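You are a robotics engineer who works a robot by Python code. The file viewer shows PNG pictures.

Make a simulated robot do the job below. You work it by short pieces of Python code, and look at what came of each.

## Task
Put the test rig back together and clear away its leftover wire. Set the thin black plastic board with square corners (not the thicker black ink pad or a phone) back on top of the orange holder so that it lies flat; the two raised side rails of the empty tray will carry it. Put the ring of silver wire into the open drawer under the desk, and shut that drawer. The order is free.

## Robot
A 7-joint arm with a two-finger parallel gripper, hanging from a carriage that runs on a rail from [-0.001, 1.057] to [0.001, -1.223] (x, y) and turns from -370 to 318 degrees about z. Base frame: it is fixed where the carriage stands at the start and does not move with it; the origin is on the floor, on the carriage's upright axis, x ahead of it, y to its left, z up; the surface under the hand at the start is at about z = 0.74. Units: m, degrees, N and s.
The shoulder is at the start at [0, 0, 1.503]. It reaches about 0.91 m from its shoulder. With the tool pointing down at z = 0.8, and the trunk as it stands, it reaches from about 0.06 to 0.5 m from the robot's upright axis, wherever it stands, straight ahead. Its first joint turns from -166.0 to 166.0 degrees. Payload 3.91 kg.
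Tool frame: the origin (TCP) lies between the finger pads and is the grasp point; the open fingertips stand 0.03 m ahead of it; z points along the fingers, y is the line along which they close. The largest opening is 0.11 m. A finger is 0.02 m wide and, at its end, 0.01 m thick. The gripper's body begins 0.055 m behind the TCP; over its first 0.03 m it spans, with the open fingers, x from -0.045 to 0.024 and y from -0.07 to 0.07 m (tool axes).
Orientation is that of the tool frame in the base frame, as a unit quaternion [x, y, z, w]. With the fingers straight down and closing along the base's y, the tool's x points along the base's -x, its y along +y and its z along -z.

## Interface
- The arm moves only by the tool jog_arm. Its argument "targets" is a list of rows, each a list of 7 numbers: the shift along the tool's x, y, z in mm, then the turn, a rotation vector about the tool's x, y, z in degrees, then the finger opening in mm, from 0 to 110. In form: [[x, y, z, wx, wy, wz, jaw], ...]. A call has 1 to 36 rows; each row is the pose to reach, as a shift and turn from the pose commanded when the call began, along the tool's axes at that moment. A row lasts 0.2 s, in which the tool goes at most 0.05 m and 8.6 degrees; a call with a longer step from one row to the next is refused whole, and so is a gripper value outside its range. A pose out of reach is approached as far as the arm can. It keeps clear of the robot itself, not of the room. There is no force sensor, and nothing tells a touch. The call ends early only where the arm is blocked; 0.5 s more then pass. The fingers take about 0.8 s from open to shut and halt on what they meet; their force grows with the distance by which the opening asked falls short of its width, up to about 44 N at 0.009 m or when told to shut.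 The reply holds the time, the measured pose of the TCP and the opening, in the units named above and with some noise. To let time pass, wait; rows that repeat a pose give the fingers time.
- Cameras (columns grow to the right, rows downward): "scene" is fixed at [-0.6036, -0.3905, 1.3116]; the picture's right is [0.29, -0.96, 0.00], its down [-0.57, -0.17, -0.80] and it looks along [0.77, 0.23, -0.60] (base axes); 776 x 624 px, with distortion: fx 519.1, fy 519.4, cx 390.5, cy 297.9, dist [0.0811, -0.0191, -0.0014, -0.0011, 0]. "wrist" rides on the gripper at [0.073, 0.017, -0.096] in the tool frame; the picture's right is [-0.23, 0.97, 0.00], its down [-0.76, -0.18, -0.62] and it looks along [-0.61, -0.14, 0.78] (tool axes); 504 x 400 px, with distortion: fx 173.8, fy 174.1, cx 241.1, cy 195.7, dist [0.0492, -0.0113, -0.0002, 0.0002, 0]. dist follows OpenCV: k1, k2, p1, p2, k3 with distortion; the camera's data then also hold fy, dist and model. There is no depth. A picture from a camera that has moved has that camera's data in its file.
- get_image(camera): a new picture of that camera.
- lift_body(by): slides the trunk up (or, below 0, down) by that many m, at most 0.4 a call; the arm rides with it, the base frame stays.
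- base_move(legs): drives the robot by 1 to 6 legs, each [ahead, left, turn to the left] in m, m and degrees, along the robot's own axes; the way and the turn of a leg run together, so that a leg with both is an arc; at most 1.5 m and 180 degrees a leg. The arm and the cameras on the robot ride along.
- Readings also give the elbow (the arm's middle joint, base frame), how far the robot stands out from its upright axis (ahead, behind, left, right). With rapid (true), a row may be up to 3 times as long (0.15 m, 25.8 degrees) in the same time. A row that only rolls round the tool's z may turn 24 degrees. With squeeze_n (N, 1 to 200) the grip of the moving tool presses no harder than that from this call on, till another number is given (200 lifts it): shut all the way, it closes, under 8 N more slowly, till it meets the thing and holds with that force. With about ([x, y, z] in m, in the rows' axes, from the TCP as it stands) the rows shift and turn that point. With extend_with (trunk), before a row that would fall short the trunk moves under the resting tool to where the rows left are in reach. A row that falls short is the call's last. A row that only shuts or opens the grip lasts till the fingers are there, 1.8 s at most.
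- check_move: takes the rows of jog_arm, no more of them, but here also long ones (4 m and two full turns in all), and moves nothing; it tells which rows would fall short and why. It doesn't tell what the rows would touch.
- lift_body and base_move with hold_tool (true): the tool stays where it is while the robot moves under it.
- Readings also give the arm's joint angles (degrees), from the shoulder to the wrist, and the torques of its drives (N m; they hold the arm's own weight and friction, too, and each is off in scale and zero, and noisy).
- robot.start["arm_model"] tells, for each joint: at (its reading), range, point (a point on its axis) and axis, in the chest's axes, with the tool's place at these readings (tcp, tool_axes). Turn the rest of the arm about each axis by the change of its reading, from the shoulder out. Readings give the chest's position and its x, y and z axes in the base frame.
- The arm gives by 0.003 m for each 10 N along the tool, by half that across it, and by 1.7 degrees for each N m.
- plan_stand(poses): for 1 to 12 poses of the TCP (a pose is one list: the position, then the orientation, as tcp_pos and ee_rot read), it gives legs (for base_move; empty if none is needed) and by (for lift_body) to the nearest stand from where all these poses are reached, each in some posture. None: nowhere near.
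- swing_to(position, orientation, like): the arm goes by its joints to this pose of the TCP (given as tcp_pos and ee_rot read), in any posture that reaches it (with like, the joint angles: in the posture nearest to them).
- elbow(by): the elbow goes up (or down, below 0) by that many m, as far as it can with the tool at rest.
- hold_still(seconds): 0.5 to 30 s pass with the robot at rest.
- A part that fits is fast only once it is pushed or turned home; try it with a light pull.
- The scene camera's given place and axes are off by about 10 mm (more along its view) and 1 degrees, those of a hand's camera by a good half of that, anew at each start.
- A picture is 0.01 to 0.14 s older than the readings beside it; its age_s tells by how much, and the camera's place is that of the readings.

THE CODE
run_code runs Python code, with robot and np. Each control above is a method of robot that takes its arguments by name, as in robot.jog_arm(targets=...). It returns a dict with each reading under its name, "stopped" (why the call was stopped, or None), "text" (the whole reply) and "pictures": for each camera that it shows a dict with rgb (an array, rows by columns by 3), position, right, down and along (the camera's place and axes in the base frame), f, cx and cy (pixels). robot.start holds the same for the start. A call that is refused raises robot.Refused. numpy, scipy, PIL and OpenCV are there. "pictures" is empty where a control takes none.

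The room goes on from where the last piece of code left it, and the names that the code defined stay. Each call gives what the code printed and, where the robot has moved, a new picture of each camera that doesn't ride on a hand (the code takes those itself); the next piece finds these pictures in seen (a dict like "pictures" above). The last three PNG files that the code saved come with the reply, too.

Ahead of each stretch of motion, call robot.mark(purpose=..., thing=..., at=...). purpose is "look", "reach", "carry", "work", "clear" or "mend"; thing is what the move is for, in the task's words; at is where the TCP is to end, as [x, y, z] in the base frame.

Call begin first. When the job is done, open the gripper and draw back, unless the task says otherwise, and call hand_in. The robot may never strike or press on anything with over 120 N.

Request:
begin()

```text
The code runs in /workdir/runs/start0.
time_s: 0.0
tcp_pos: [0.2297, -0.4111, 1.0761]
ee_rot: [0.0, 1.0, 0.0, 0.0]
grip_width: 0.1101
joint angles: [66.4, 17.3, -7.0, 96.8, 2.3, -114.0, -58.8]
joint torques: [-0.42, 15.76, 0.49, 6.87, 0.06, -0.11, -0.09]
elbow: [0.0587, -0.1263, 1.1737]
trunk travel left (down, up): [-0.425, 0.155]
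robot x, y, heading: [0.0055, 0.002, 0.1]
stands out: [0.318, 0.094, 0.094, 0.481]
chest position: [-0.0003, -0.0, 1.5023]
chest axes: [[1.0, 0.0, 0.0], [0.0, 1.0, 0.0], [0.0, 0.0, 1.0]]
at 0 s; pictures: scene
```

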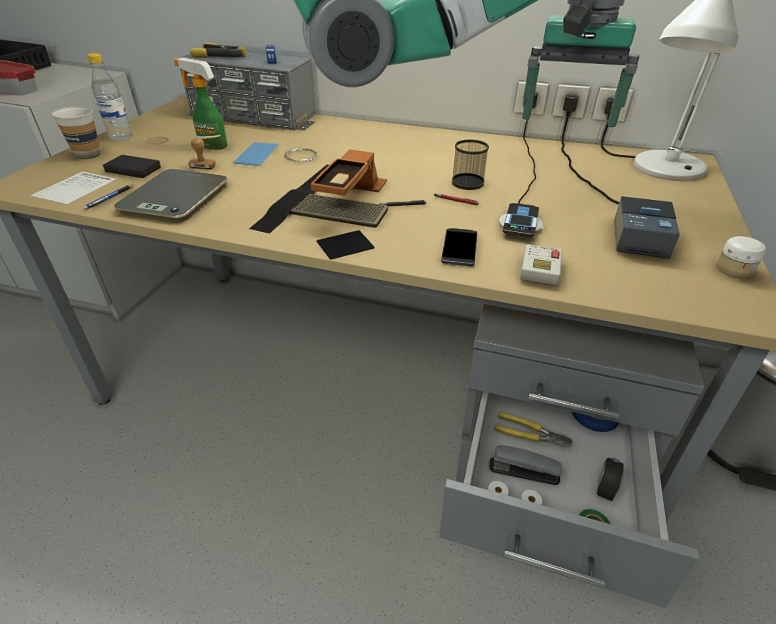

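```python
import numpy as np, cv2
from PIL import Image
for k,v in robot.start.items():
    if k!='pictures': print(k, v)
p=robot.start['pictures']
print({c:{k:v for k,v in d.items() if k!='rgb'} for c,d in p.items()})
s=robot.get_image(camera='scene')['pictures']['scene']
w=robot.get_image(camera='wrist')['pictures']['wrist']
print({k:v for k,v in w.items() if k!='rgb'})
def crop(pic,x0,y0,x1,y1,sc,name):
    a=pic['rgb'] if isinstance(pic,dict) else pic
    im=Image.fromarray(a.astype(np.uint8)).crop((x0,y0,x1,y1)).resize((int((x1-x0)*sc),int((y1-y0)*sc)),Image.BICUBIC); im.save(name)
crop(s,230,120,450,280,5,'a.png')
crop(s,420,290,776,624,3,'b.png')
crop(w,0,0,504,400,2,'c.png')
```

```text
stopped None
text time_s: 0.0
tcp_pos: [0.2297, -0.4111, 1.0761]
ee_rot: [0.0, 1.0, 0.0, 0.0]
grip_width: 0.1101
joint angles: [66.4, 17.3, -7.0, 96.8, 2.3, -114.0, -58.8]
joint torques: [-0.42, 15.76, 0.49, 6.87, 0.06, -0.11, -0.09]
elbow: [0.0587, -0.1263, 1.1737]
trunk travel left (down, up): [-0.425, 0.155]
robot x, y, heading: [0.0055, 0.002, 0.1]
stands out: [0.318, 0.094, 0.094, 0.481]
chest position: [-0.0003, -0.0, 1.5023]
chest axes: [[1.0, 0.0, 0.0], [0.0, 1.0, 0.0], [0.0, 0.0, 1.0]]
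time_s 0.0
tcp_pos [0.2297, -0.4111, 1.0761]
ee_rot [0.0, 1.0, 0.0, 0.0]
grip_width 0.1101
joint angles [66.4, 17.3, -7.0, 96.8, 2.3, -114.0, -58.8]
joint torques [-0.42, 15.76, 0.49, 6.87, 0.06, -0.11, -0.09]
elbow [0.0587, -0.1263, 1.1737]
trunk travel left (down, up) [-0.425, 0.155]
robot x, y, heading [0.0055, 0.002, 0.1]
stands out [0.318, 0.094, 0.094, 0.481]
chest position [-0.0003, -0.0, 1.5023]
chest axes [[1.0, 0.0, 0.0], [0.0, 1.0, 0.0], [0.0, 0.0, 1.0]]
arm_model {'at': [66.43, 17.27, -6.98, 96.84, 2.26, -113.97, -58.84], 'range': [[-164.0, 164.0], [-66.0, 124.0], [-147.0, 147.0], [2.0, 147.0], [-164.0, 164.0], [-115.0, 115.0], [-172.0, 172.0]], 'point': [[0.0, 0.0, 0.1028], [0.0, 0.0, 0.0], [0.0127, -0.029, -0.1019], [0.0606, -0.1275, -0.3285], [0.1193, -0.2275, -0.318], [0.2301, -0.4106, -0.2228], [0.2301, -0.4106, -0.2928]], 'axis': [[0.0, 0.0, -1.0], [-0.9166, -0.3999, 0.0], [0.1187, -0.2721, -0.9549], [-0.8634, -0.5033, 0.0361], [0.4728, -0.7819, 0.4062], [-0.8557, -0.5174, 0.0001], [-0.0001, 0.0, -1.0]], 'slides': [False, False, False, False, False, False, False], 'tcp': [0.23, -0.4106, -0.4278], 'tool_axes': [[-1.0, 0.0, 0.0001], [0.0, 1.0, 0.0], [-0.0001, 0.0, -1.0]]}
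{'scene': {'position': array([-0.6036, -0.3905,  1.3116]), 'right': array([ 0.292 , -0.9564,  0.    ]), 'down': array([-0.5696, -0.1739, -0.8033]), 'along': array([ 0.7683,  0.2346, -0.5955]), 'f': 519.1, 'cx': 390.5, 'cy': 297.9, 'fy': 519.4, 'dist': array([ 0.0811, -0.0191, -0.0014, -0.0011,  0.    ]), 'model': 'radial', 'age_s': 0.093}, 'wrist': {'position': array([ 0.1561, -0.3945,  1.1701]), 'right': array([0.2287, 0.9734, 0.0011]), 'down': array([ 0.7613, -0.1796,  0.623 ]), 'along': array([ 0.6067, -0.1417, -0.7822]), 'f': 173.8, 'cx': 241.1, 'cy': 195.7, 'fy': 174.1, 'dist': array([ 0.0492, -0.0113, -0.0002,  0.0002,  0.    ]), 'model': 'radial', 'age_s': 0.084}}
{'position': array([ 0.1561, -0.3945,  1.1701]), 'right': array([0.2287, 0.9734, 0.0011]), 'down': array([ 0.7613, -0.1796,  0.623 ]), 'along': array([ 0.6067, -0.1417, -0.7822]), 'f': 173.8, 'cx': 241.1, 'cy': 195.7, 'fy': 174.1, 'dist': array([ 0.0492, -0.0113, -0.0002,  0.0002,  0.    ]), 'model': 'radial', 'age_s': 0.084}
at 0 s; pictures: a.png, b.png, c.png
```

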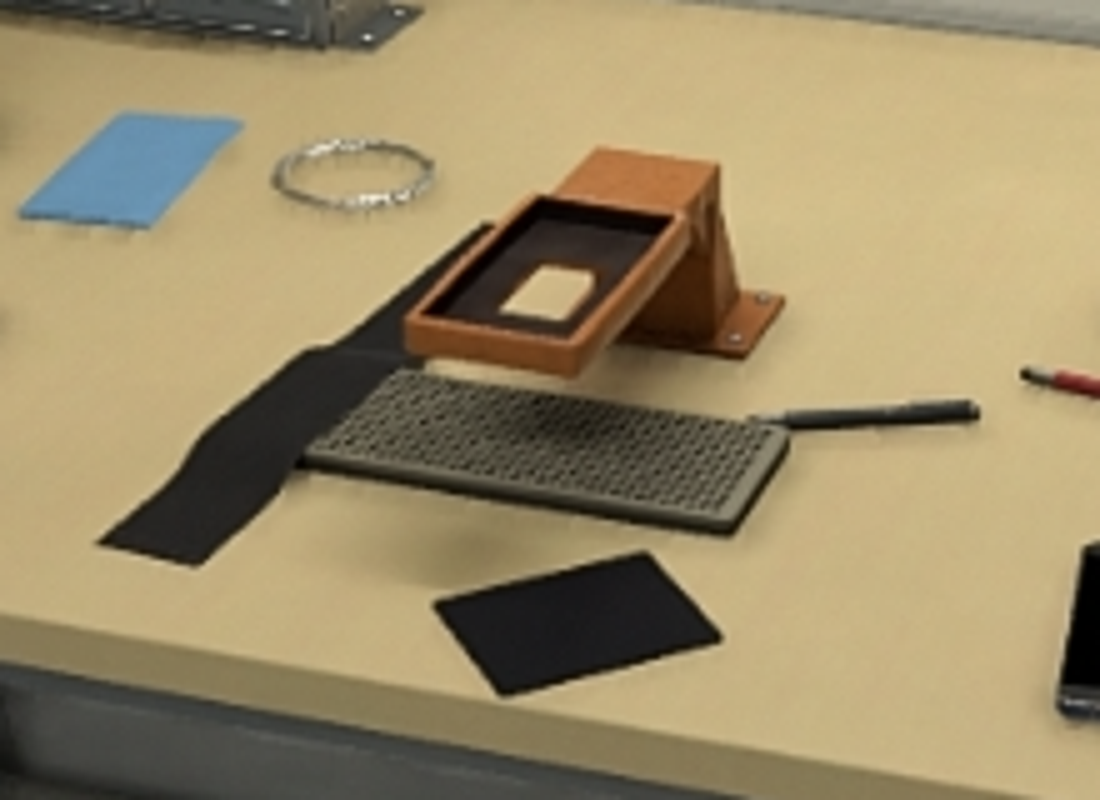

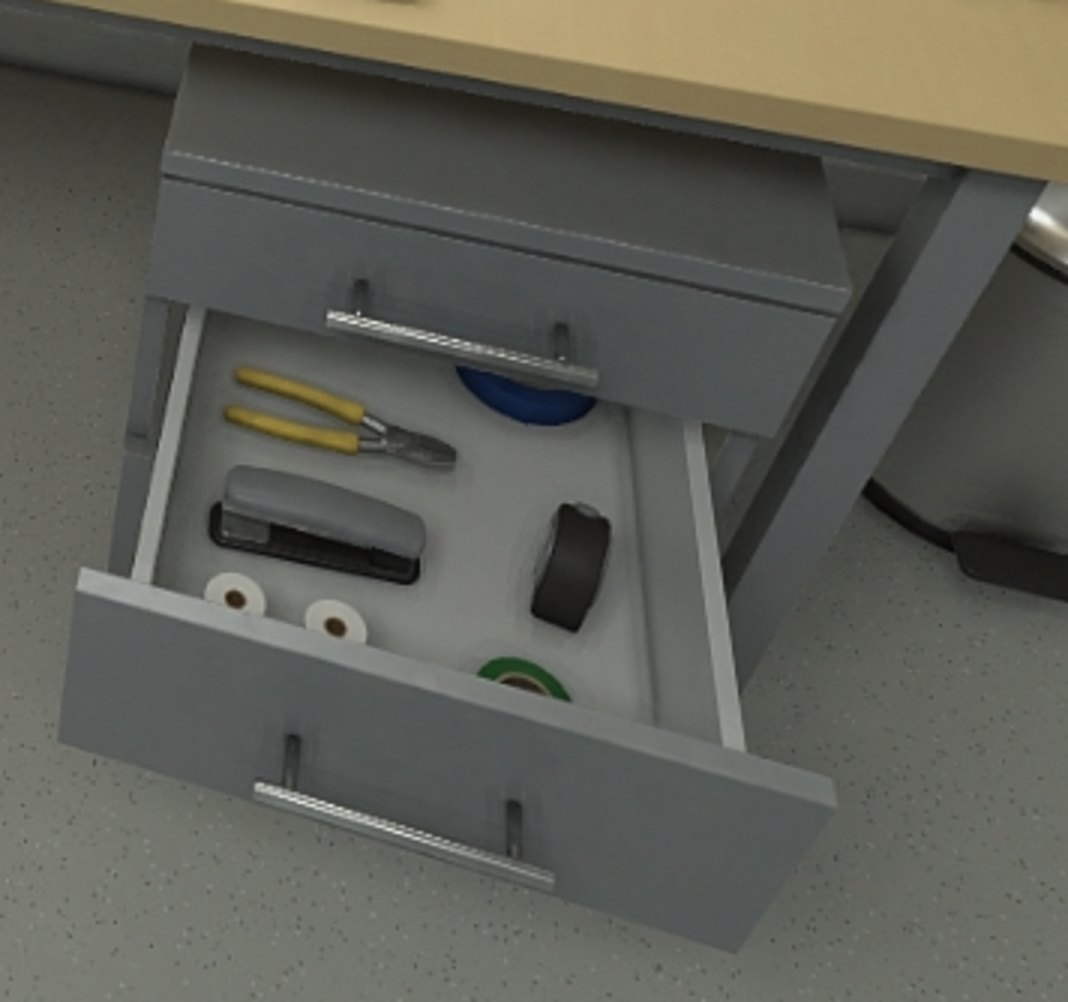

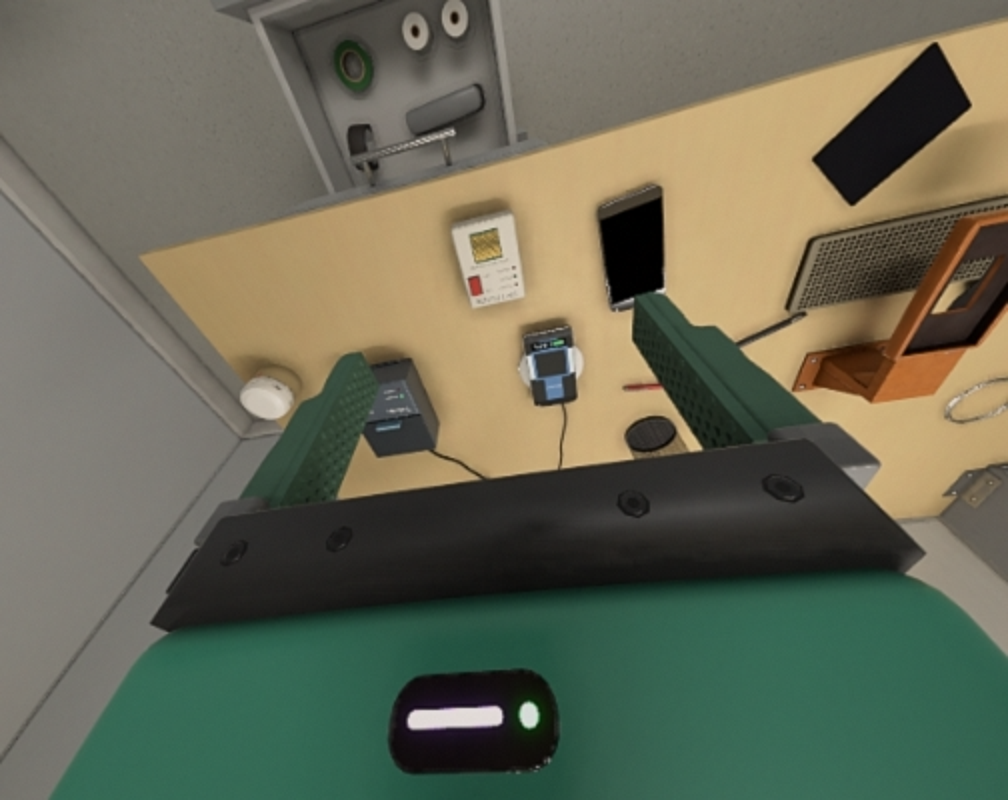

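```python
from scipy.spatial.transform import Rotation as Rot
from scipy.optimize import least_squares
np.set_printoptions(precision=4,suppress=True,linewidth=150)
def grab(cam,n=8):
    ps=[robot.get_image(camera=cam)['pictures'][cam] for i in range(n)]
    d=dict(ps[-1]); d['rgb']=np.mean([q['rgb'].astype(float) for q in ps],0).round().astype(np.uint8)
    for k in ['position','right','down','along']: d[k]=np.mean([q[k] for q in ps],0)
    return d
def Km(p): return np.array([[p['f'],0,p['cx']],[0,p['fy'],p['cy']],[0,0,1.]])
def Rm(p): return np.array([p['right'],p['down'],p['along']]).T
def ray(p,uv):
    n=cv2.undistortPointsIter(np.array(uv,float).reshape(-1,1,2),Km(p),np.array(p['dist']),None,None,(cv2.TERM_CRITERIA_COUNT|cv2.TERM_CRITERIA_EPS,100,1e-9)).reshape(-1,2)
    d=np.c_[n,np.ones(len(n))]@Rm(p).T
    return d/np.linalg.norm(d,axis=1,keepdims=True)
def onz(p,uv,z):
    d=ray(p,uv); t=(z-p['position'][2])/d[:,2]
    return p['position']+d*t[:,None]
def proj(p,P):
    P=np.array(P,float).reshape(-1,3); c=(P-p['position'])@Rm(p)
    return cv2.projectPoints(c,np.zeros(3),np.zeros(3),Km(p),np.array(p['dist']))[0].reshape(-1,2)
def tri(obs):
    A=np.zeros((3,3));b=np.zeros(3)
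    for p,uv in obs:
        d=ray(p,[uv])[0];M=np.eye(3)-np.outer(d,d);A+=M;b+=M@p['position']
    X=np.linalg.solve(A,b)
    return X,[ (proj(p,X)[0]-uv).round(1) for p,uv in obs]
from PIL import ImageDraw
def zoom(pic,x0,y0,x1,y1,sc,name,gamma=1.0,pts=None,step=10):
    a=pic['rgb'].astype(float)/255
    a=(a**gamma*255).astype(np.uint8)
    im=Image.fromarray(a).crop((x0,y0,x1,y1)).resize((int((x1-x0)*sc),int((y1-y0)*sc)),Image.BICUBIC)
    d=ImageDraw.Draw(im)
    for x in range((x0//step+1)*step,x1,step):
        X=(x-x0+.5)*sc; d.line([X,0,X,8],fill=(255,0,0)); d.text((X+2,8),str(x),fill=(255,0,0))
    for y in range((y0//step+1)*step,y1,step):
        Y=(y-y0+.5)*sc; d.line([0,Y,8,Y],fill=(255,0,0)); d.text((10,Y-4),str(y),fill=(255,0,0))
    if pts is not None:
        for u,v in pts:
            X=(u-x0+.5)*sc;Y=(v-y0+.5)*sc; d.line([X-4,Y,X+4,Y],fill=(0,255,255)); d.line([X,Y-4,X,Y+4],fill=(0,255,255))
    im.save(name)
S0=grab('scene',12); W0=grab('wrist',12)
print(robot.get_image(camera='scene')['text'])
zoom(S0,295,140,395,200,11,'a.png',0.7)
zoom(S0,305,215,385,270,12,'b.png',0.6)
zoom(W0,384,10,504,220,5,'c.png',0.7)
print(onz(S0,[[316.5,240.5],[359,229.7],[374,247.3],[330.3,258.8]],0.742))
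print(onz(W0,[[406,79.5],[426,102.5],[485,52],[468,20.5]],0.742))
```

```text
taken
[[ 0.2833  0.0472  0.742 ]
 [ 0.3552 -0.0242  0.742 ]
 [ 0.2931 -0.0802  0.742 ]
 [ 0.2237 -0.0091  0.742 ]]
[[ 0.2752 -0.0833  0.742 ]
 [ 0.3311 -0.0284  0.742 ]
 [ 0.2625  0.0424  0.742 ]
 [ 0.2069 -0.01    0.742 ]]
at 0 s; pictures: a.png, b.png, c.png
```

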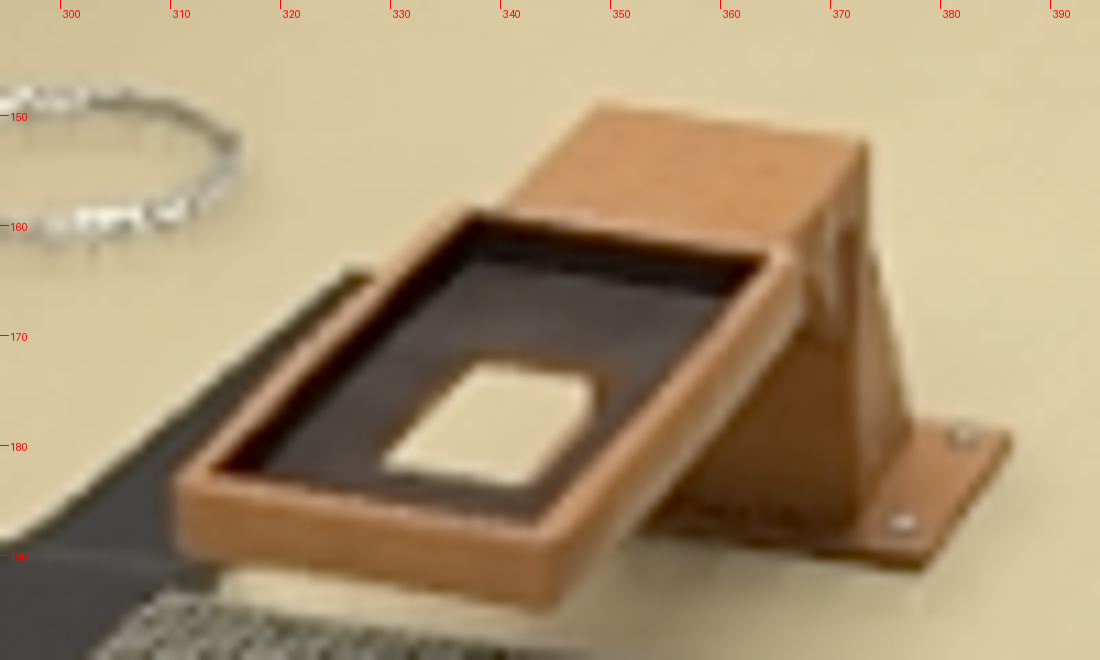

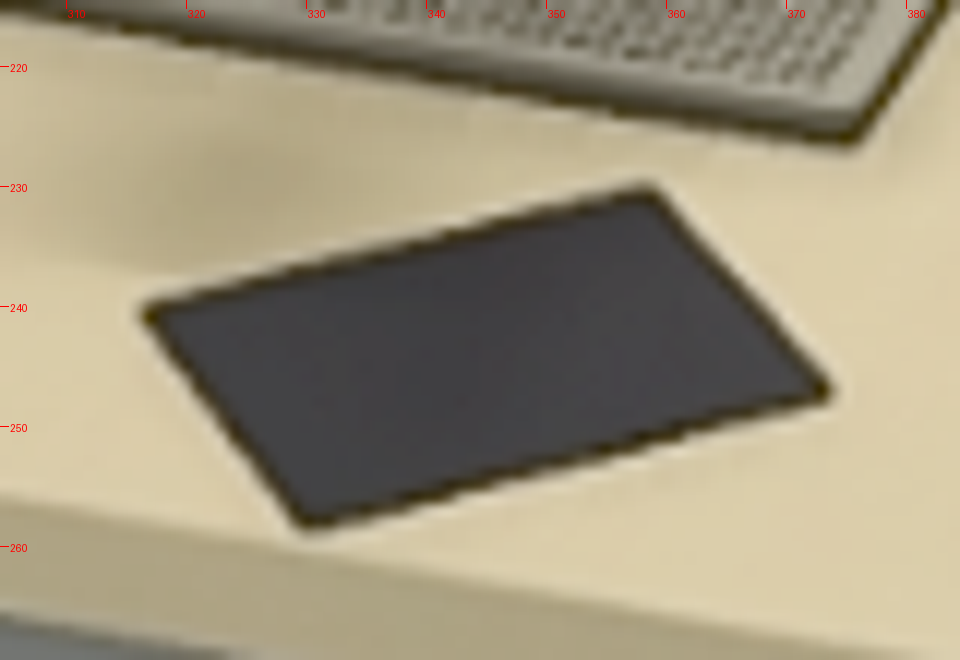

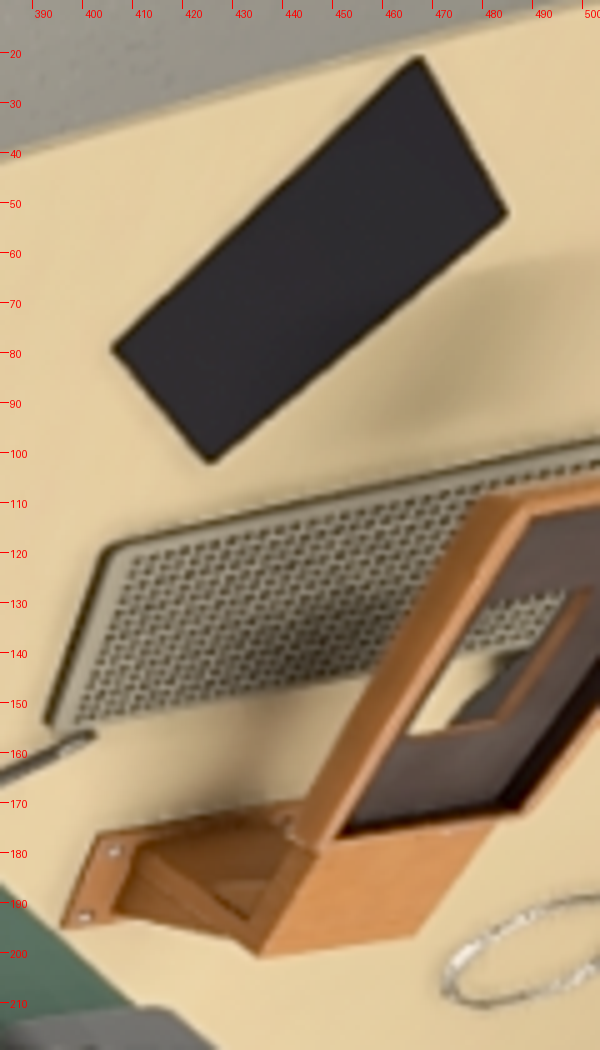

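```python
pairs={
'b1':((374.3,247.3),(405.3,79.0)),
'b2':((359,229.5),(425.3,102.7)),
'b3':((315.8,240.5),(485.3,52)),
'b4':((330,259),(467.5,20.3)),
'screwN':((376.6,187),(406.4,179.8)),
'screwF':((382.2,178.8),(400.3,192.8)),
'topFR':((373.3,152.2),(435.2,200.8)),
'topFL':((349,148.6),(466.3,196.6)),
'inFR':((364.3,162.9),(450.5,177)),
'inFL':((337.3,158.7),(487,172.2)),
'inNR':((343.2,186.8),(489.3,113)),
'baseFR':((386.6,178.3),(395.5,195)),
}
for k,(a,b) in pairs.items(): print(k,*tri([(S0,a),(W0,b)]))
print('ring',onz(S0,[[300.5,155],[284.5,155],[317,155],[301,148],[300,161]],0.743))
zoom(S0,430,340,730,624,3.6,'a.png',0.7,step=20)
zoom(W0,90,0,290,120,5.5,'b.png',0.7)
zoom(S0,275,135,330,175,16,'c.png',1)
```

```text
b1 [ 0.2713 -0.0904  0.7542] [array([0.9, 0.9]), array([ 1.8, -0.1])]
b2 [ 0.3266 -0.0376  0.7568] [array([1.1, 1.2]), array([2.3, 0.1])]
b3 [0.2607 0.0357 0.7536] [array([1. , 1.2]), array([ 2.6, -0. ])]
b4 [ 0.2055 -0.018   0.7525] [array([0.6, 0.6]), array([ 1.5, -0.1])]
screwN [ 0.5245 -0.0137  0.7639] [array([1.3, 1.7]), array([2.5, 0.7])]
screwF [ 0.5702 -0.0144  0.7649] [array([1.6, 2.1]), array([2.9, 1. ])]
topFR [ 0.5347 -0.0035  0.8449] [array([1.3, 2.3]), array([3.4, 1.4])]
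topFL [0.5364 0.0587 0.8453] [array([1.2, 2.5]), array([3.9, 1.6])]
inFR [ 0.4634 -0.0054  0.8473] [array([1.2, 2. ]), array([3.4, 1.1])]
inFL [0.4687 0.0624 0.8464] [array([1.2, 2.3]), array([3.9, 1.3])]
inNR [ 0.3336 -0.004   0.8465] [array([1.2, 1.9]), array([4. , 0.6])]
baseFR [ 0.5764 -0.0244  0.7647] [array([1.7, 2.2]), array([2.9, 1. ])]
ring [[0.7148 0.283  0.743 ]
 [0.7005 0.3263 0.743 ]
 [0.7295 0.2381 0.743 ]
 [0.7651 0.3045 0.743 ]
 [0.6738 0.2657 0.743 ]]
at 0 s; pictures: a.png, b.png, c.png
```

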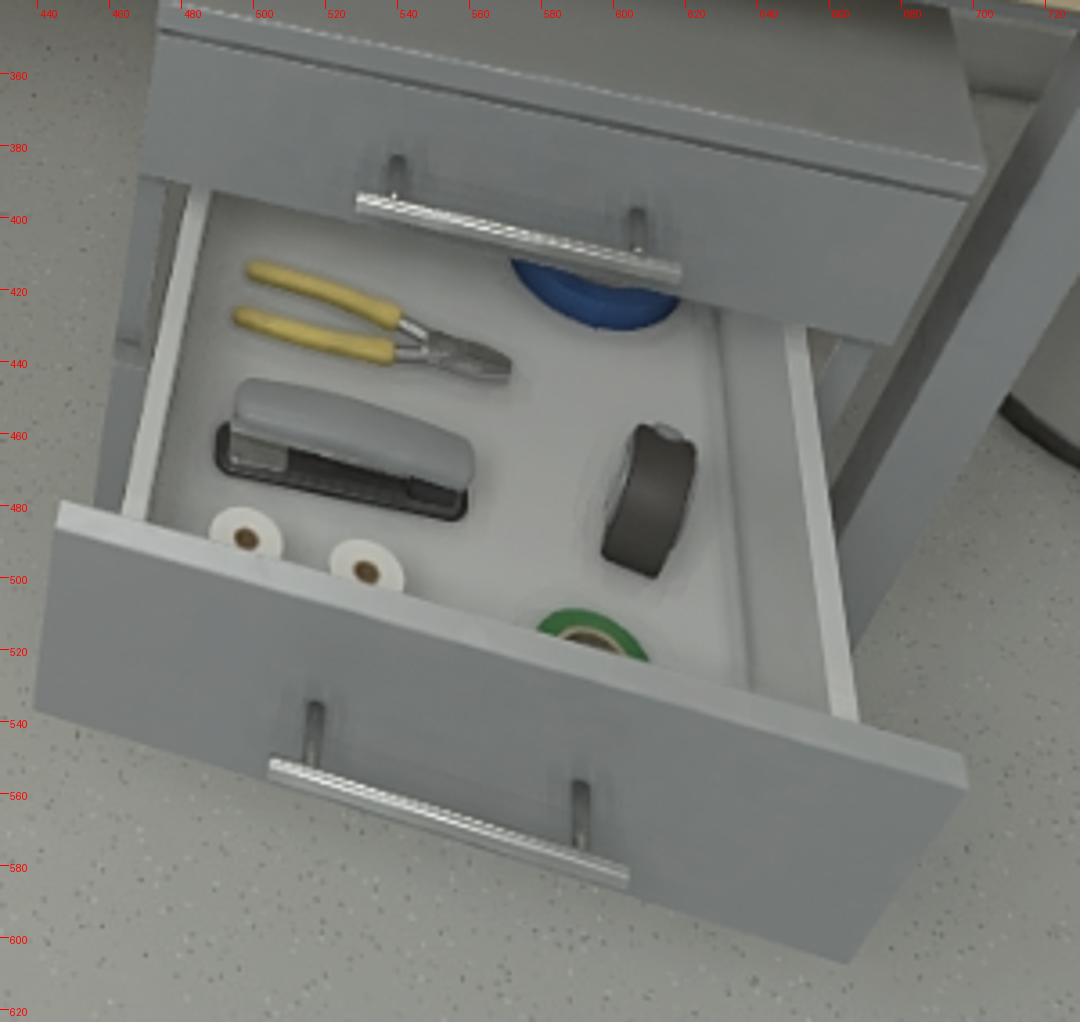

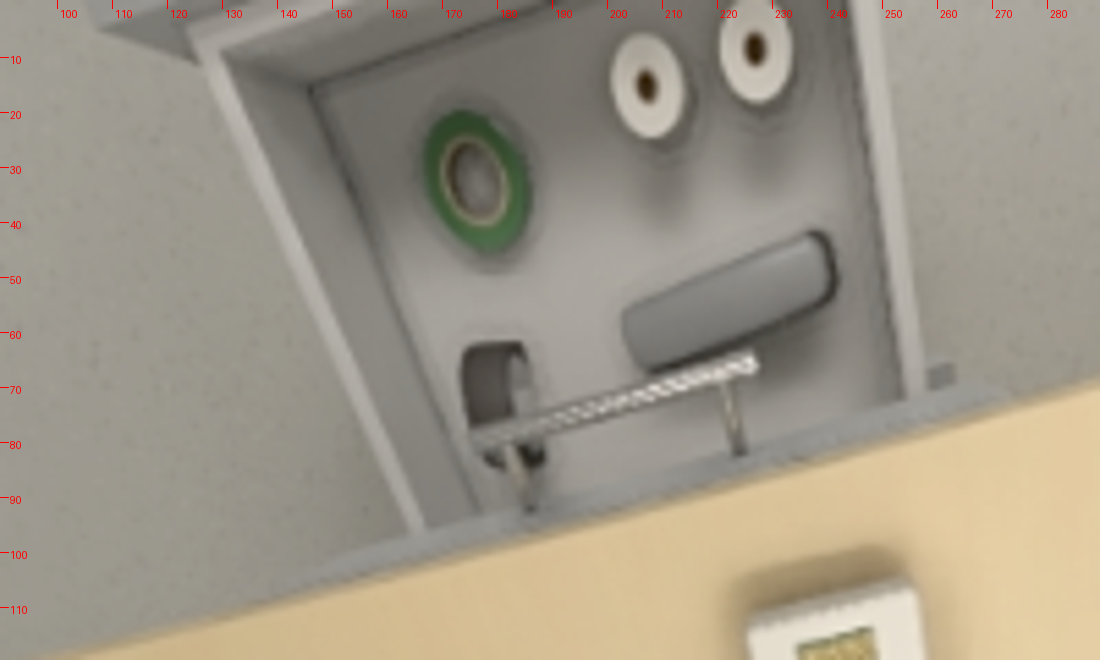

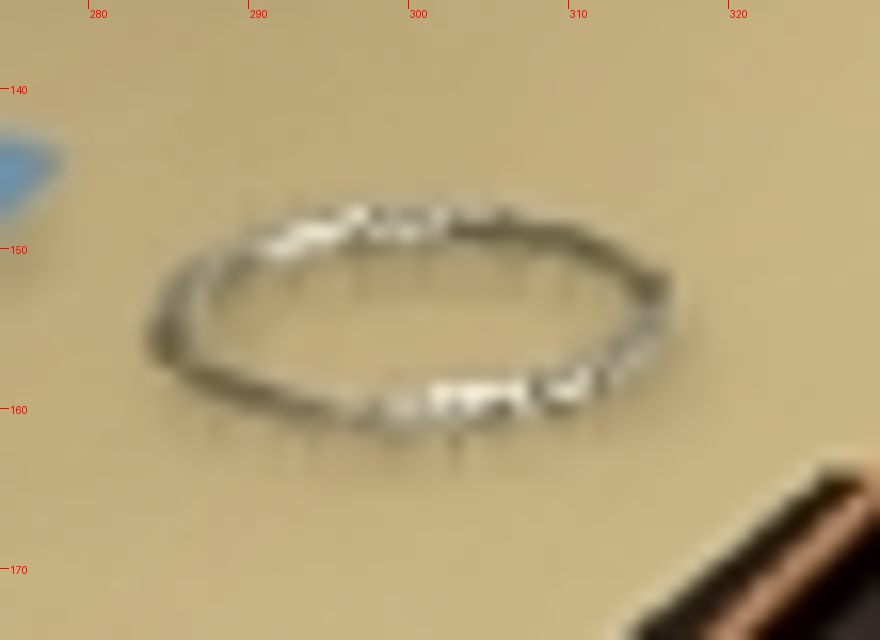

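```python
pairs2={
'roll1':((498,489.3),(226.8,8.3)),
'roll2':((531.3,498.5),(207,15.2)),
'hL':((528.6,395.5),(227,65)),
'hR':((619,415),(175,80)),
'postL':((540.3,384),(223.8,82)),
'postR':((606.8,399),(186,92)),
'sideR':((664,540),(127,8)),
}
for k,(a,b) in pairs2.items(): print(k,*tri([(S0,a),(W0,b)]))
zoom(S0,270,0,660,140,2.8,'a.png',0.9,step=20)
zoom(W0,150,90,400,250,4.4,'b.png',0.8,step=10)
zoom(S0,420,150,776,330,3,'c.png',0.9,step=20)
```

```text
roll1 [ 0.0461 -0.4145  0.3817] [array([-0.9, -0.3]), array([-0.6,  0.2])]
roll2 [ 0.046  -0.4788  0.3813] [array([-1. , -0.2]), array([-0.6,  0.2])]
hL [ 0.1718 -0.4416  0.5294] [array([-1. , -0.2]), array([-0.7,  0.2])]
hR [ 0.1713 -0.6072  0.5297] [array([-2.2,  0. ]), array([-1.2,  0.4])]
postL [ 0.2082 -0.4618  0.5322] [array([-0.8, -0.1]), array([-0.5,  0.2])]
postR [ 0.207  -0.5873  0.5302] [array([-1.7, -0. ]), array([-0.9,  0.3])]
sideR [-0.0073 -0.6882  0.4432] [array([-2.6, -0.1]), array([-1.3,  0.4])]
at 0 s; pictures: a.png, b.png, c.png
```

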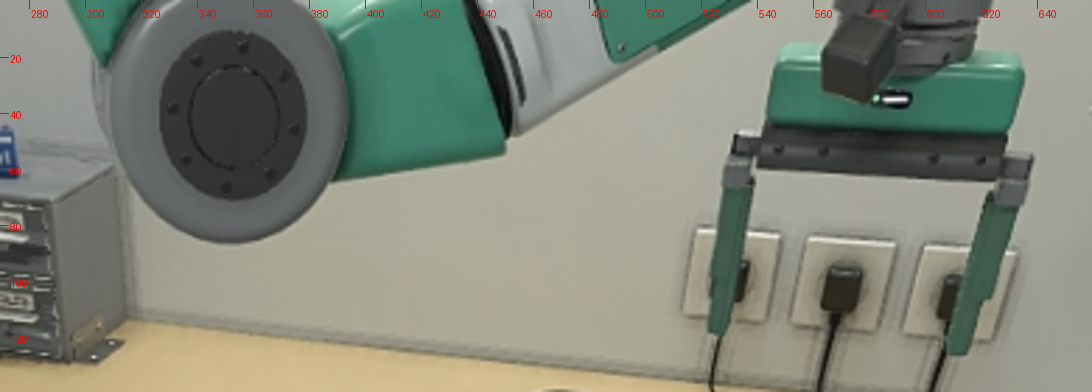

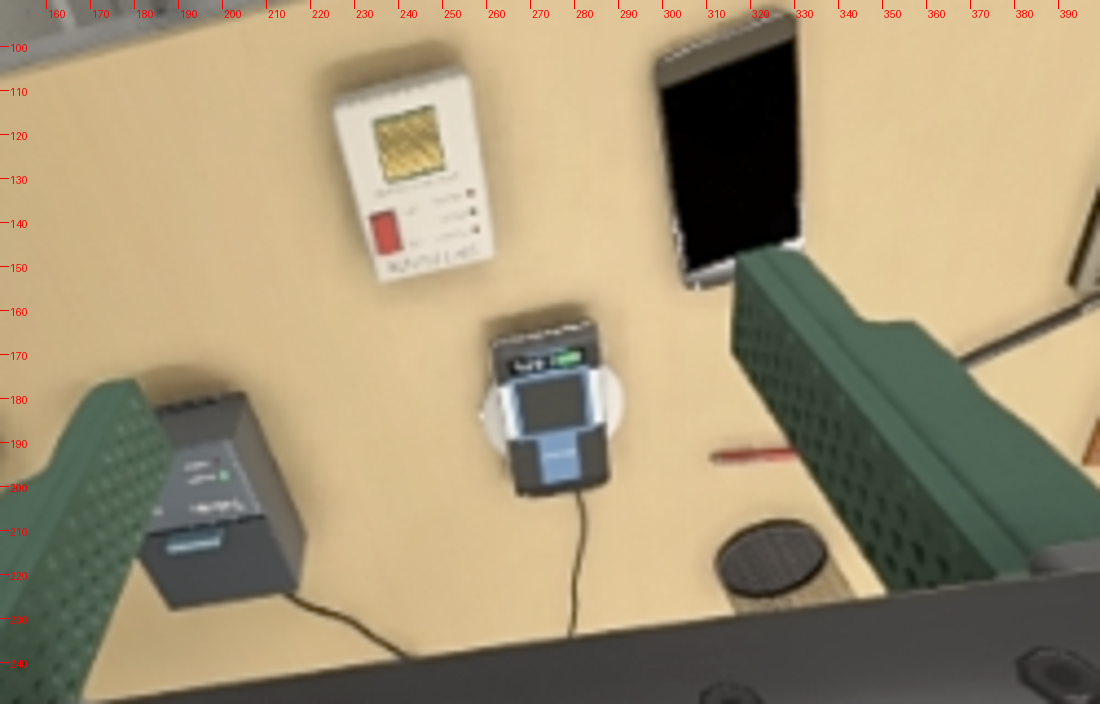

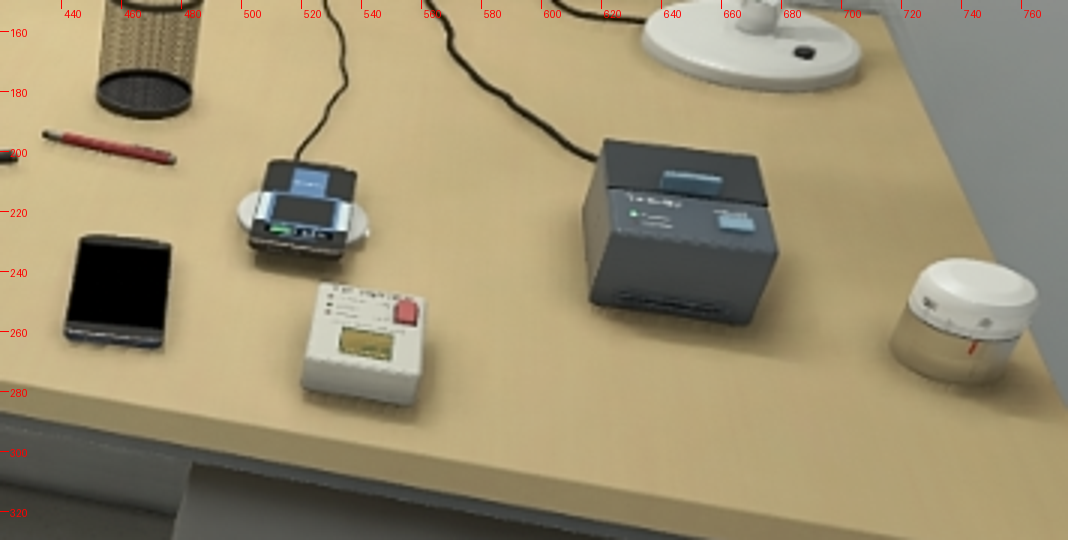

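```python
R0=Rot.from_quat([0,1,0,0])
def Rz(a): return Rot.from_euler('z',a,degrees=True)
cmd={'p':np.array([0.2298,-0.4109,1.0758]),'R':R0,'jaw':110.}
from scipy.interpolate import CubicSpline, PchipInterpolator
def rel(p,R,jaw):
    Ri=cmd['R'].inv()
    return list(Ri.apply(np.array(p)-cmd['p'])*1000)+list((Ri*R).as_rotvec(degrees=True))+[float(jaw)]
def path(wps,vmax=0.04,wmax=7.0,nmin=2):
    # wps: list of (p,R,jaw); smooth curve through them, eased at both ends
    P=[cmd['p']]+[np.array(w[0],float) for w in wps]; Rs=[cmd['R']]+[w[1] for w in wps]; J=[cmd['jaw']]+[w[2] for w in wps]
    rv=[(r*cmd['R'].inv()).as_rotvec(degrees=True) for r in Rs]
    s=[0]
    for i in range(1,len(P)):
        s.append(s[-1]+max(np.linalg.norm(P[i]-P[i-1])/vmax,np.degrees((Rs[i]*Rs[i-1].inv()).magnitude())/wmax,1e-3))
    f=PchipInterpolator(s,np.c_[P,rv,J])
    ss=np.linspace(0,s[-1],600); X=f(ss)
    rr=Rot.from_rotvec(X[:,3:6],degrees=True)
    c=np.r_[0,np.cumsum(np.maximum(np.maximum(np.linalg.norm(np.diff(X[:,:3],axis=0),axis=1)/vmax,np.degrees((rr[1:]*rr[:-1].inv()).magnitude())/wmax),1e-6))]
    L=c[-1]; n=max(nmin,int(np.ceil(L+min(2,L))))
    w=np.array([min(1,(i+0.7)/2.4,(n-i-0.3)/2.4) for i in range(n)]); t=np.cumsum(w)/w.sum()*L
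    out=[]
    for ti in t:
        x=f(np.interp(ti,c,ss)); out.append((x[:3],Rot.from_rotvec(x[3:6],degrees=True)*cmd['R'],float(np.clip(x[6],0,110))))
    return out
def rows_of(poses): return [rel(*q) for q in poses]
last={}
def show(r):
    print('stopped',r['stopped']); 
    for k in ['time_s','tcp_pos','ee_rot','grip_width','joint angles','joint torques','elbow','chest position','robot x, y, heading']: print(' ',k,r.get(k))
def go(poses,**kw):
    global last
    r=robot.jog_arm(targets=rows_of(poses),**kw); last=r
    cmd['p'],cmd['R'],cmd['jaw']=np.array(poses[-1][0]),poses[-1][1],poses[-1][2]
    show(r); print('  cmd',cmd['p'],'meas-cmd mm',(np.array(r['tcp_pos'])-cmd['p'])*1000,'rot',(Rot.from_quat(r['ee_rot'])*cmd['R'].inv()).as_rotvec(degrees=True))
    if r['stopped']: print(r['text'])
    return r
def chk(poses):
    r=robot.check_move(targets=rows_of(poses)); print(r['text']); return r
Rg=Rz(43)*R0
ps=path([((0.262,-0.04,0.93),Rg,110)])
print(len(ps)); chk(ps+[((0.268,-0.027,0.77),Rg,110),((0.268,-0.027,0.90),Rg,110),((0.40,0.03,0.90),R0,110),((0.40,0.03,0.875),R0,110)])
for P in [[0.68,0.27,0.77],[0.66,0.27,0.77],[0.70,0.28,0.77]]:
    print(robot.plan_stand(poses=[P+[0,1,0,0]])['text'])
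print(robot.plan_stand(poses=[[0.1,-0.55,0.37,0,1,0,0]])['text'])
```

```text
12
every row is in reach
legs: None
by: None
legs: None
by: None
legs: None
by: None
legs: [[0.0003, -0.3741, 0.0]]
by: -0.4
at 0 s; pictures: scene
```

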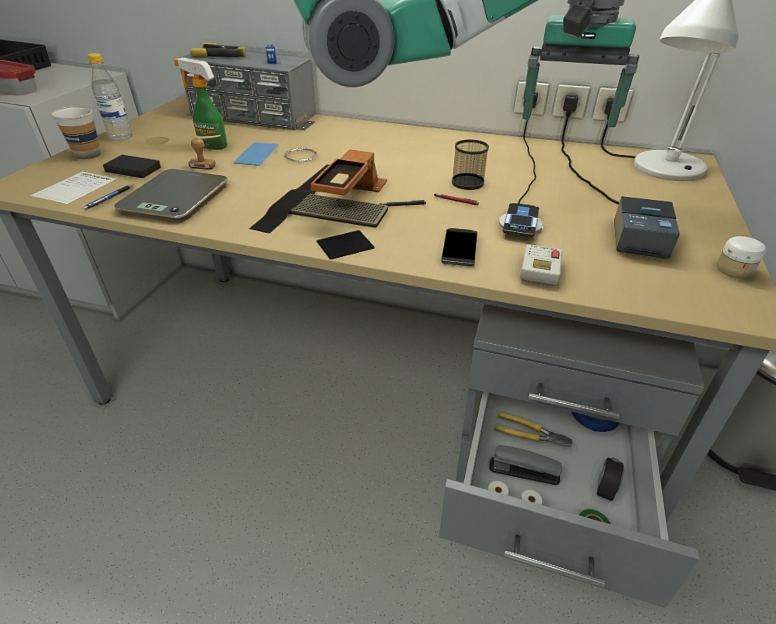

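```python
robot.mark(purpose='reach',thing='thin black plastic board',at=[0.266,-0.028,0.77])
r=go(ps)
W1=grab('wrist',10); S1=grab('scene',8); 
def tp(r): return (np.array(r['tcp_pos']),Rot.from_quat(r['ee_rot']))
T1=tp(r)
zoom(W1,0,0,504,400,2.2,'a.png',0.8,step=50)
zoom(S1,240,40,460,280,4,'b.png',0.8,step=20)
```

```text
stopped None
  time_s 2.9
  tcp_pos [0.262, -0.0398, 0.9285]
  ee_rot [-0.367, 0.93, -0.001, -0.001]
  grip_width 0.1101
  joint angles [47.1, -22.4, -26.5, 111.9, -9.8, -91.7, -65.7]
  joint torques [-0.35, 1.92, -1.66, 6.81, 0.06, -0.22, -0.08]
  elbow [-0.0588, 0.0877, 1.1629]
  chest position [-0.0002, -0.0, 1.5021]
  robot x, y, heading [0.0055, 0.002, 0.1]
  cmd [ 0.262 -0.04   0.93 ] meas-cmd mm [ 0.   0.2 -1.5] rot [-0.1486  0.0646  0.0707]
at 3 s; pictures: scene, a.png, b.png
```

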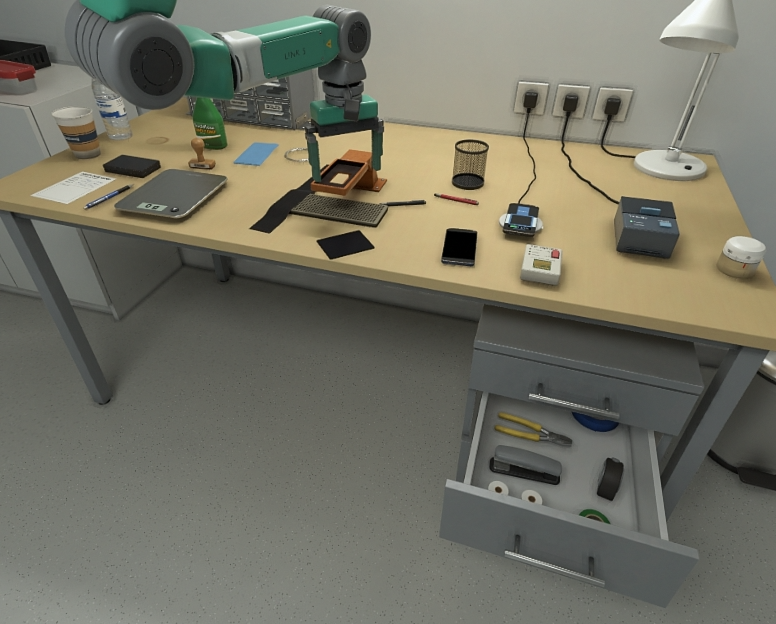

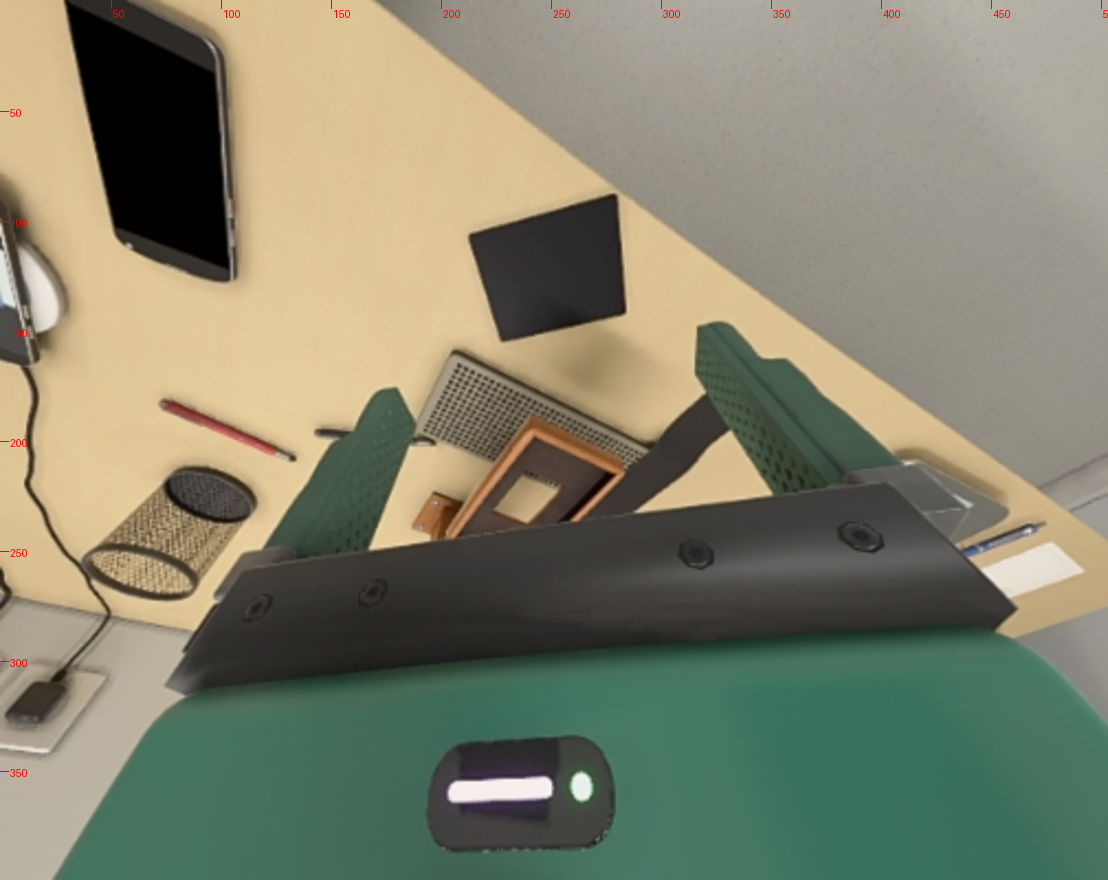

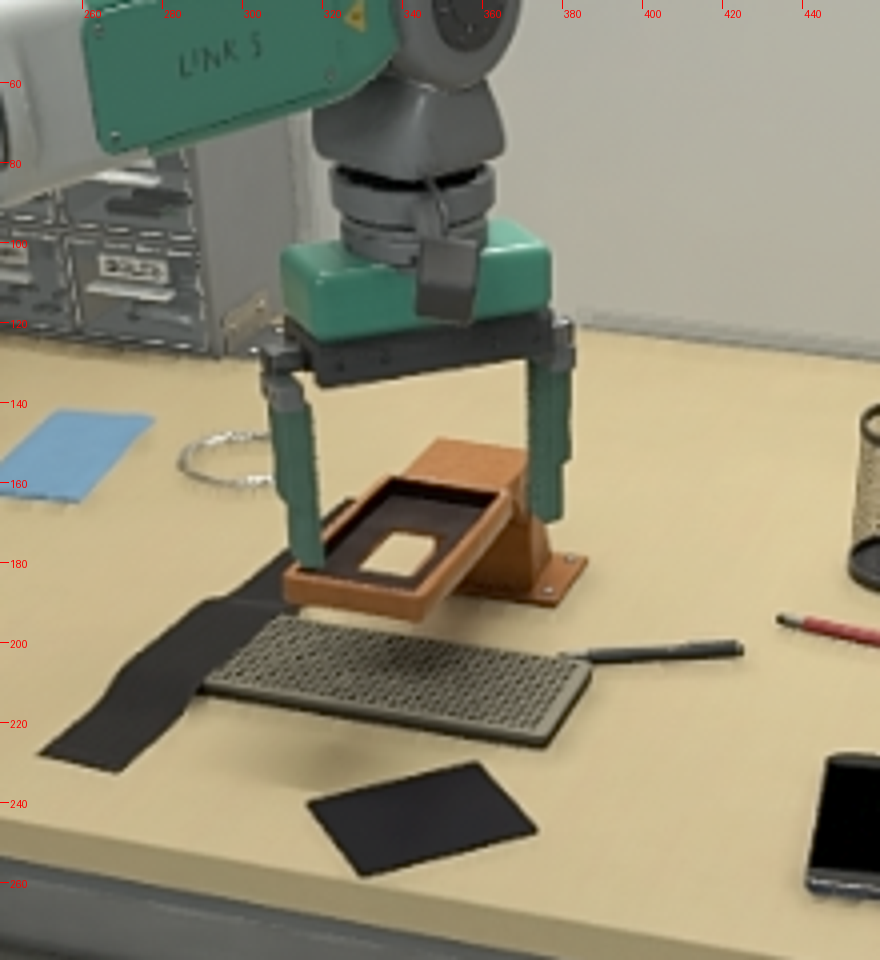

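```python
def quad(pic,c,half=3.0):
    # refine dark quadrilateral by edge fits (in undistorted coordinates)
    g=pic['rgb'].astype(np.float32).mean(2); c=np.array(c,float)
    from scipy.ndimage import map_coordinates
    for it in range(2):
        lines=[]
        for i in range(4):
            a,b=c[i],c[(i+1)%4]; d=(b-a)/np.linalg.norm(b-a); n=np.array([-d[1],d[0]])
            if n@(a-c.mean(0))<0: n=-n
            pts=[]
            for t in np.linspace(.15,.85,25):
                s=np.linspace(-half,half,49); q=a+(b-a)*t+s[:,None]*n
                v=map_coordinates(g,[q[:,1],q[:,0]],order=1); lo,hi=v[:6].mean(),v[-6:].mean(); m=(lo+hi)/2
                k=np.argmax(v>m)
                if k==0 or hi-lo<25: continue
                ss=s[k-1]+(m-v[k-1])/(v[k]-v[k-1])*(s[1]-s[0]); pts.append(a+(b-a)*t+ss*n)
            u=cv2.undistortPoints(np.array(pts).reshape(-1,1,2),Km(pic),np.array(pic['dist'])).reshape(-1,2)
            m=u.mean(0); nn=np.linalg.svd(u-m)[2][1]; lines.append(np.r_[nn,-nn@m])
        cs=[np.cross(lines[i-1],lines[i]) for i in range(4)]; cs=np.array([x/x[2] for x in cs])
        c=cv2.projectPoints(cs,np.zeros(3),np.zeros(3),Km(pic),np.array(pic['dist']))[0].reshape(-1,2)
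    return c
qS=quad(S0,[pairs[k][0] for k in ['b1','b2','b3','b4']]); qW0=quad(W0,[pairs[k][1] for k in ['b1','b2','b3','b4']])
qW1=quad(W1,[[213,106.5],[227.5,154.5],[284,142],[279.5,88]])
print(qS,qW0,qW1)
for i in range(4): print(tri([(W0,qW0[i]),(W1,qW1[i])]))
zoom(W1,180,150,310,250,8.5,'a.png',0.8)
zoom(S1,300,140,400,200,11,'b.png',0.8)
zoom(S0,510,90,640,140,8.5,'c.png',0.8)
```

```text
[[375.2141 247.673 ]
 [358.7085 229.5746]
 [315.1294 240.0244]
 [329.7828 259.3696]] [[405.0909  79.0203]
 [425.1653 103.3834]
 [485.7522  52.5169]
 [467.3491  19.2415]] [[211.9347 105.999 ]
 [227.4305 155.4232]
 [284.6792 142.274 ]
 [280.3025  86.7826]]
(array([ 0.2713, -0.0848,  0.7408]), [array([ 0.3, -1.6]), array([-0.8,  1.8])])
(array([ 0.3299, -0.0293,  0.7404]), [array([-0.1, -1.5]), array([-0.7,  1.7])])
(array([0.2599, 0.0407, 0.7451]), [array([ 0.7, -2. ]), array([-1.1,  1.6])])
(array([ 0.2023, -0.0137,  0.7445]), [array([ 0.9, -1.9]), array([-1.3,  1.6])])
at 3 s; pictures: a.png, b.png, c.png
```

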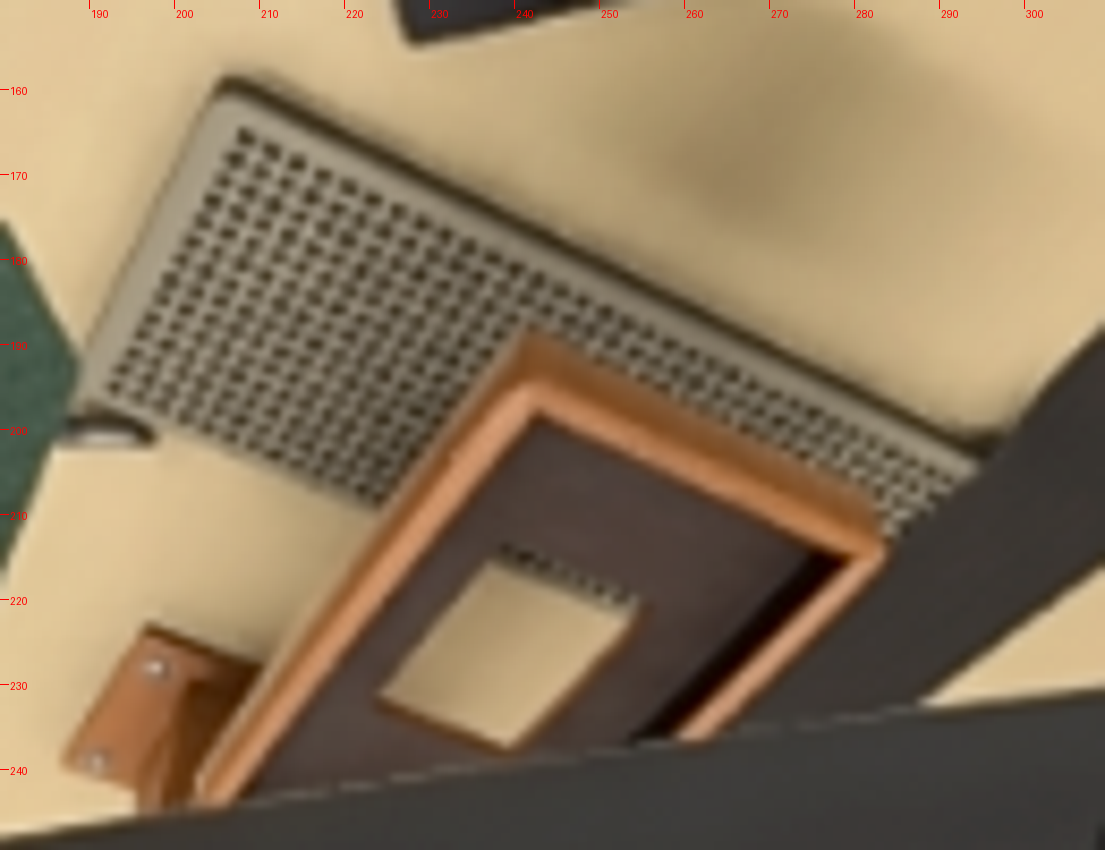

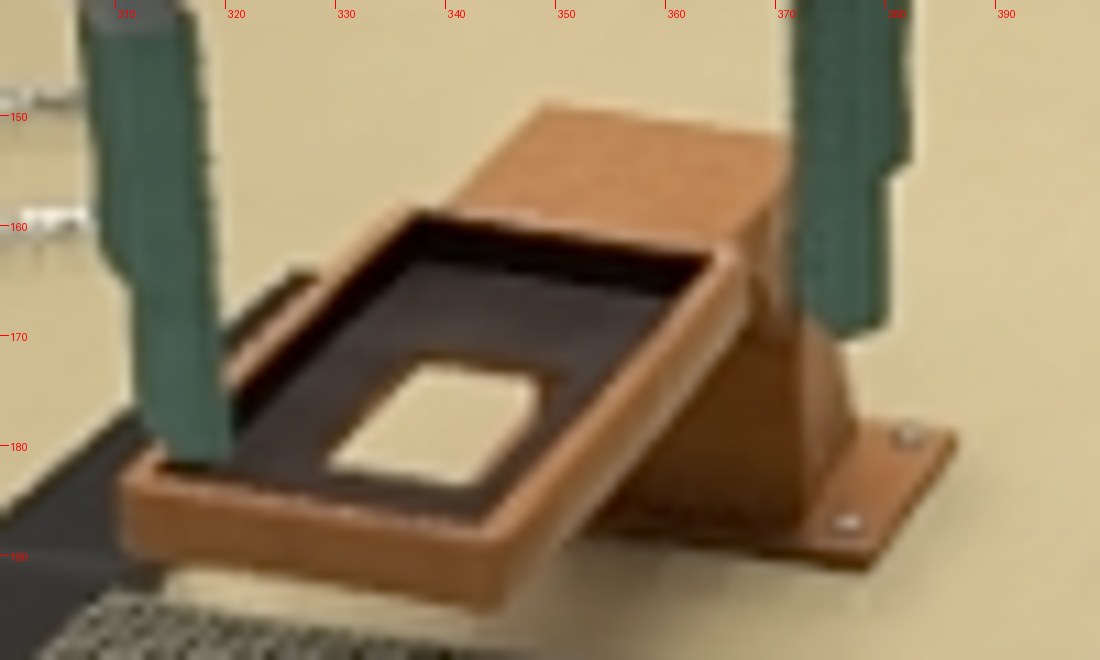

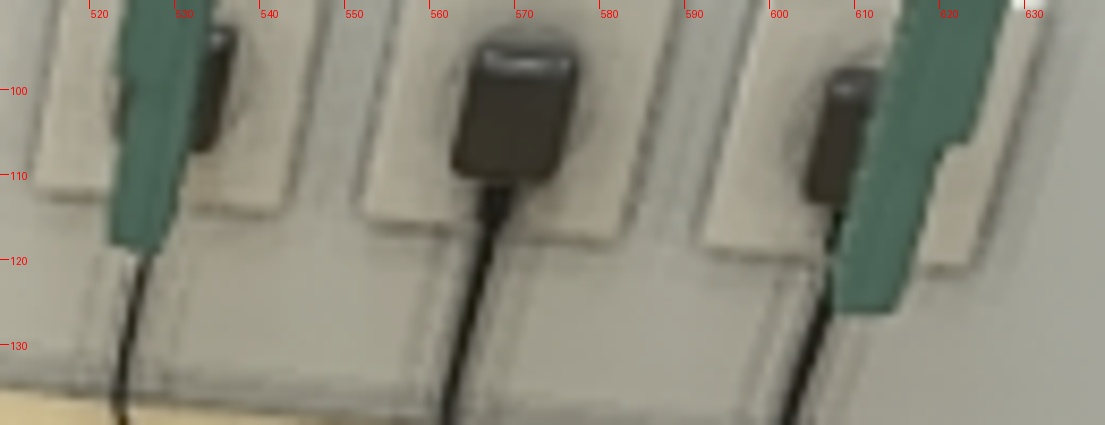

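```python
T0=(np.array([0.2297,-0.4111,1.0761]),R0)
tips=np.array([[sx*0.01,sy*y,0.03] for sy in (1,-1) for y in (0.055,0.065) for sx in (1,-1)])
def t2w(T,P): return T[0]+T[1].apply(P)
print(np.c_[tips,proj(W1,t2w(T1,tips)),proj(S0,t2w(T0,tips)),proj(S1,t2w(T1,tips))])
zoom(W1,300,135,360,185,16,'a.png',0.7,pts=proj(W1,t2w(T1,tips)))
zoom(W1,150,165,210,215,16,'b.png',0.7,pts=proj(W1,t2w(T1,tips)))
zoom(W1,0,130,170,290,6,'c.png',0.9)
```

```text
[[  0.01     0.055    0.03   308.8998 145.3156 527.1402 125.2469 321.5549 188.4889]
 [ -0.01     0.055    0.03   308.5422 168.2715 528.3979 121.0438 317.8543 184.373 ]
 [  0.01     0.065    0.03   323.0413 142.171  520.409  124.6794 316.4212 189.4953]
 [ -0.01     0.065    0.03   321.4264 165.7015 521.786  120.5007 312.7797 185.3485]
 [  0.01    -0.055    0.03   173.9859 174.2821 604.5569 131.4797 375.5267 177.782 ]
 [ -0.01    -0.055    0.03   184.2618 192.6929 604.3793 126.9981 371.2302 173.9854]
 [  0.01    -0.065    0.03   162.9614 176.5615 611.9274 132.0472 380.2221 176.8395]
 [ -0.01    -0.065    0.03   174.0396 194.6702 611.6065 127.5392 375.8758 173.0702]]
at 3 s; pictures: a.png, b.png, c.png
```

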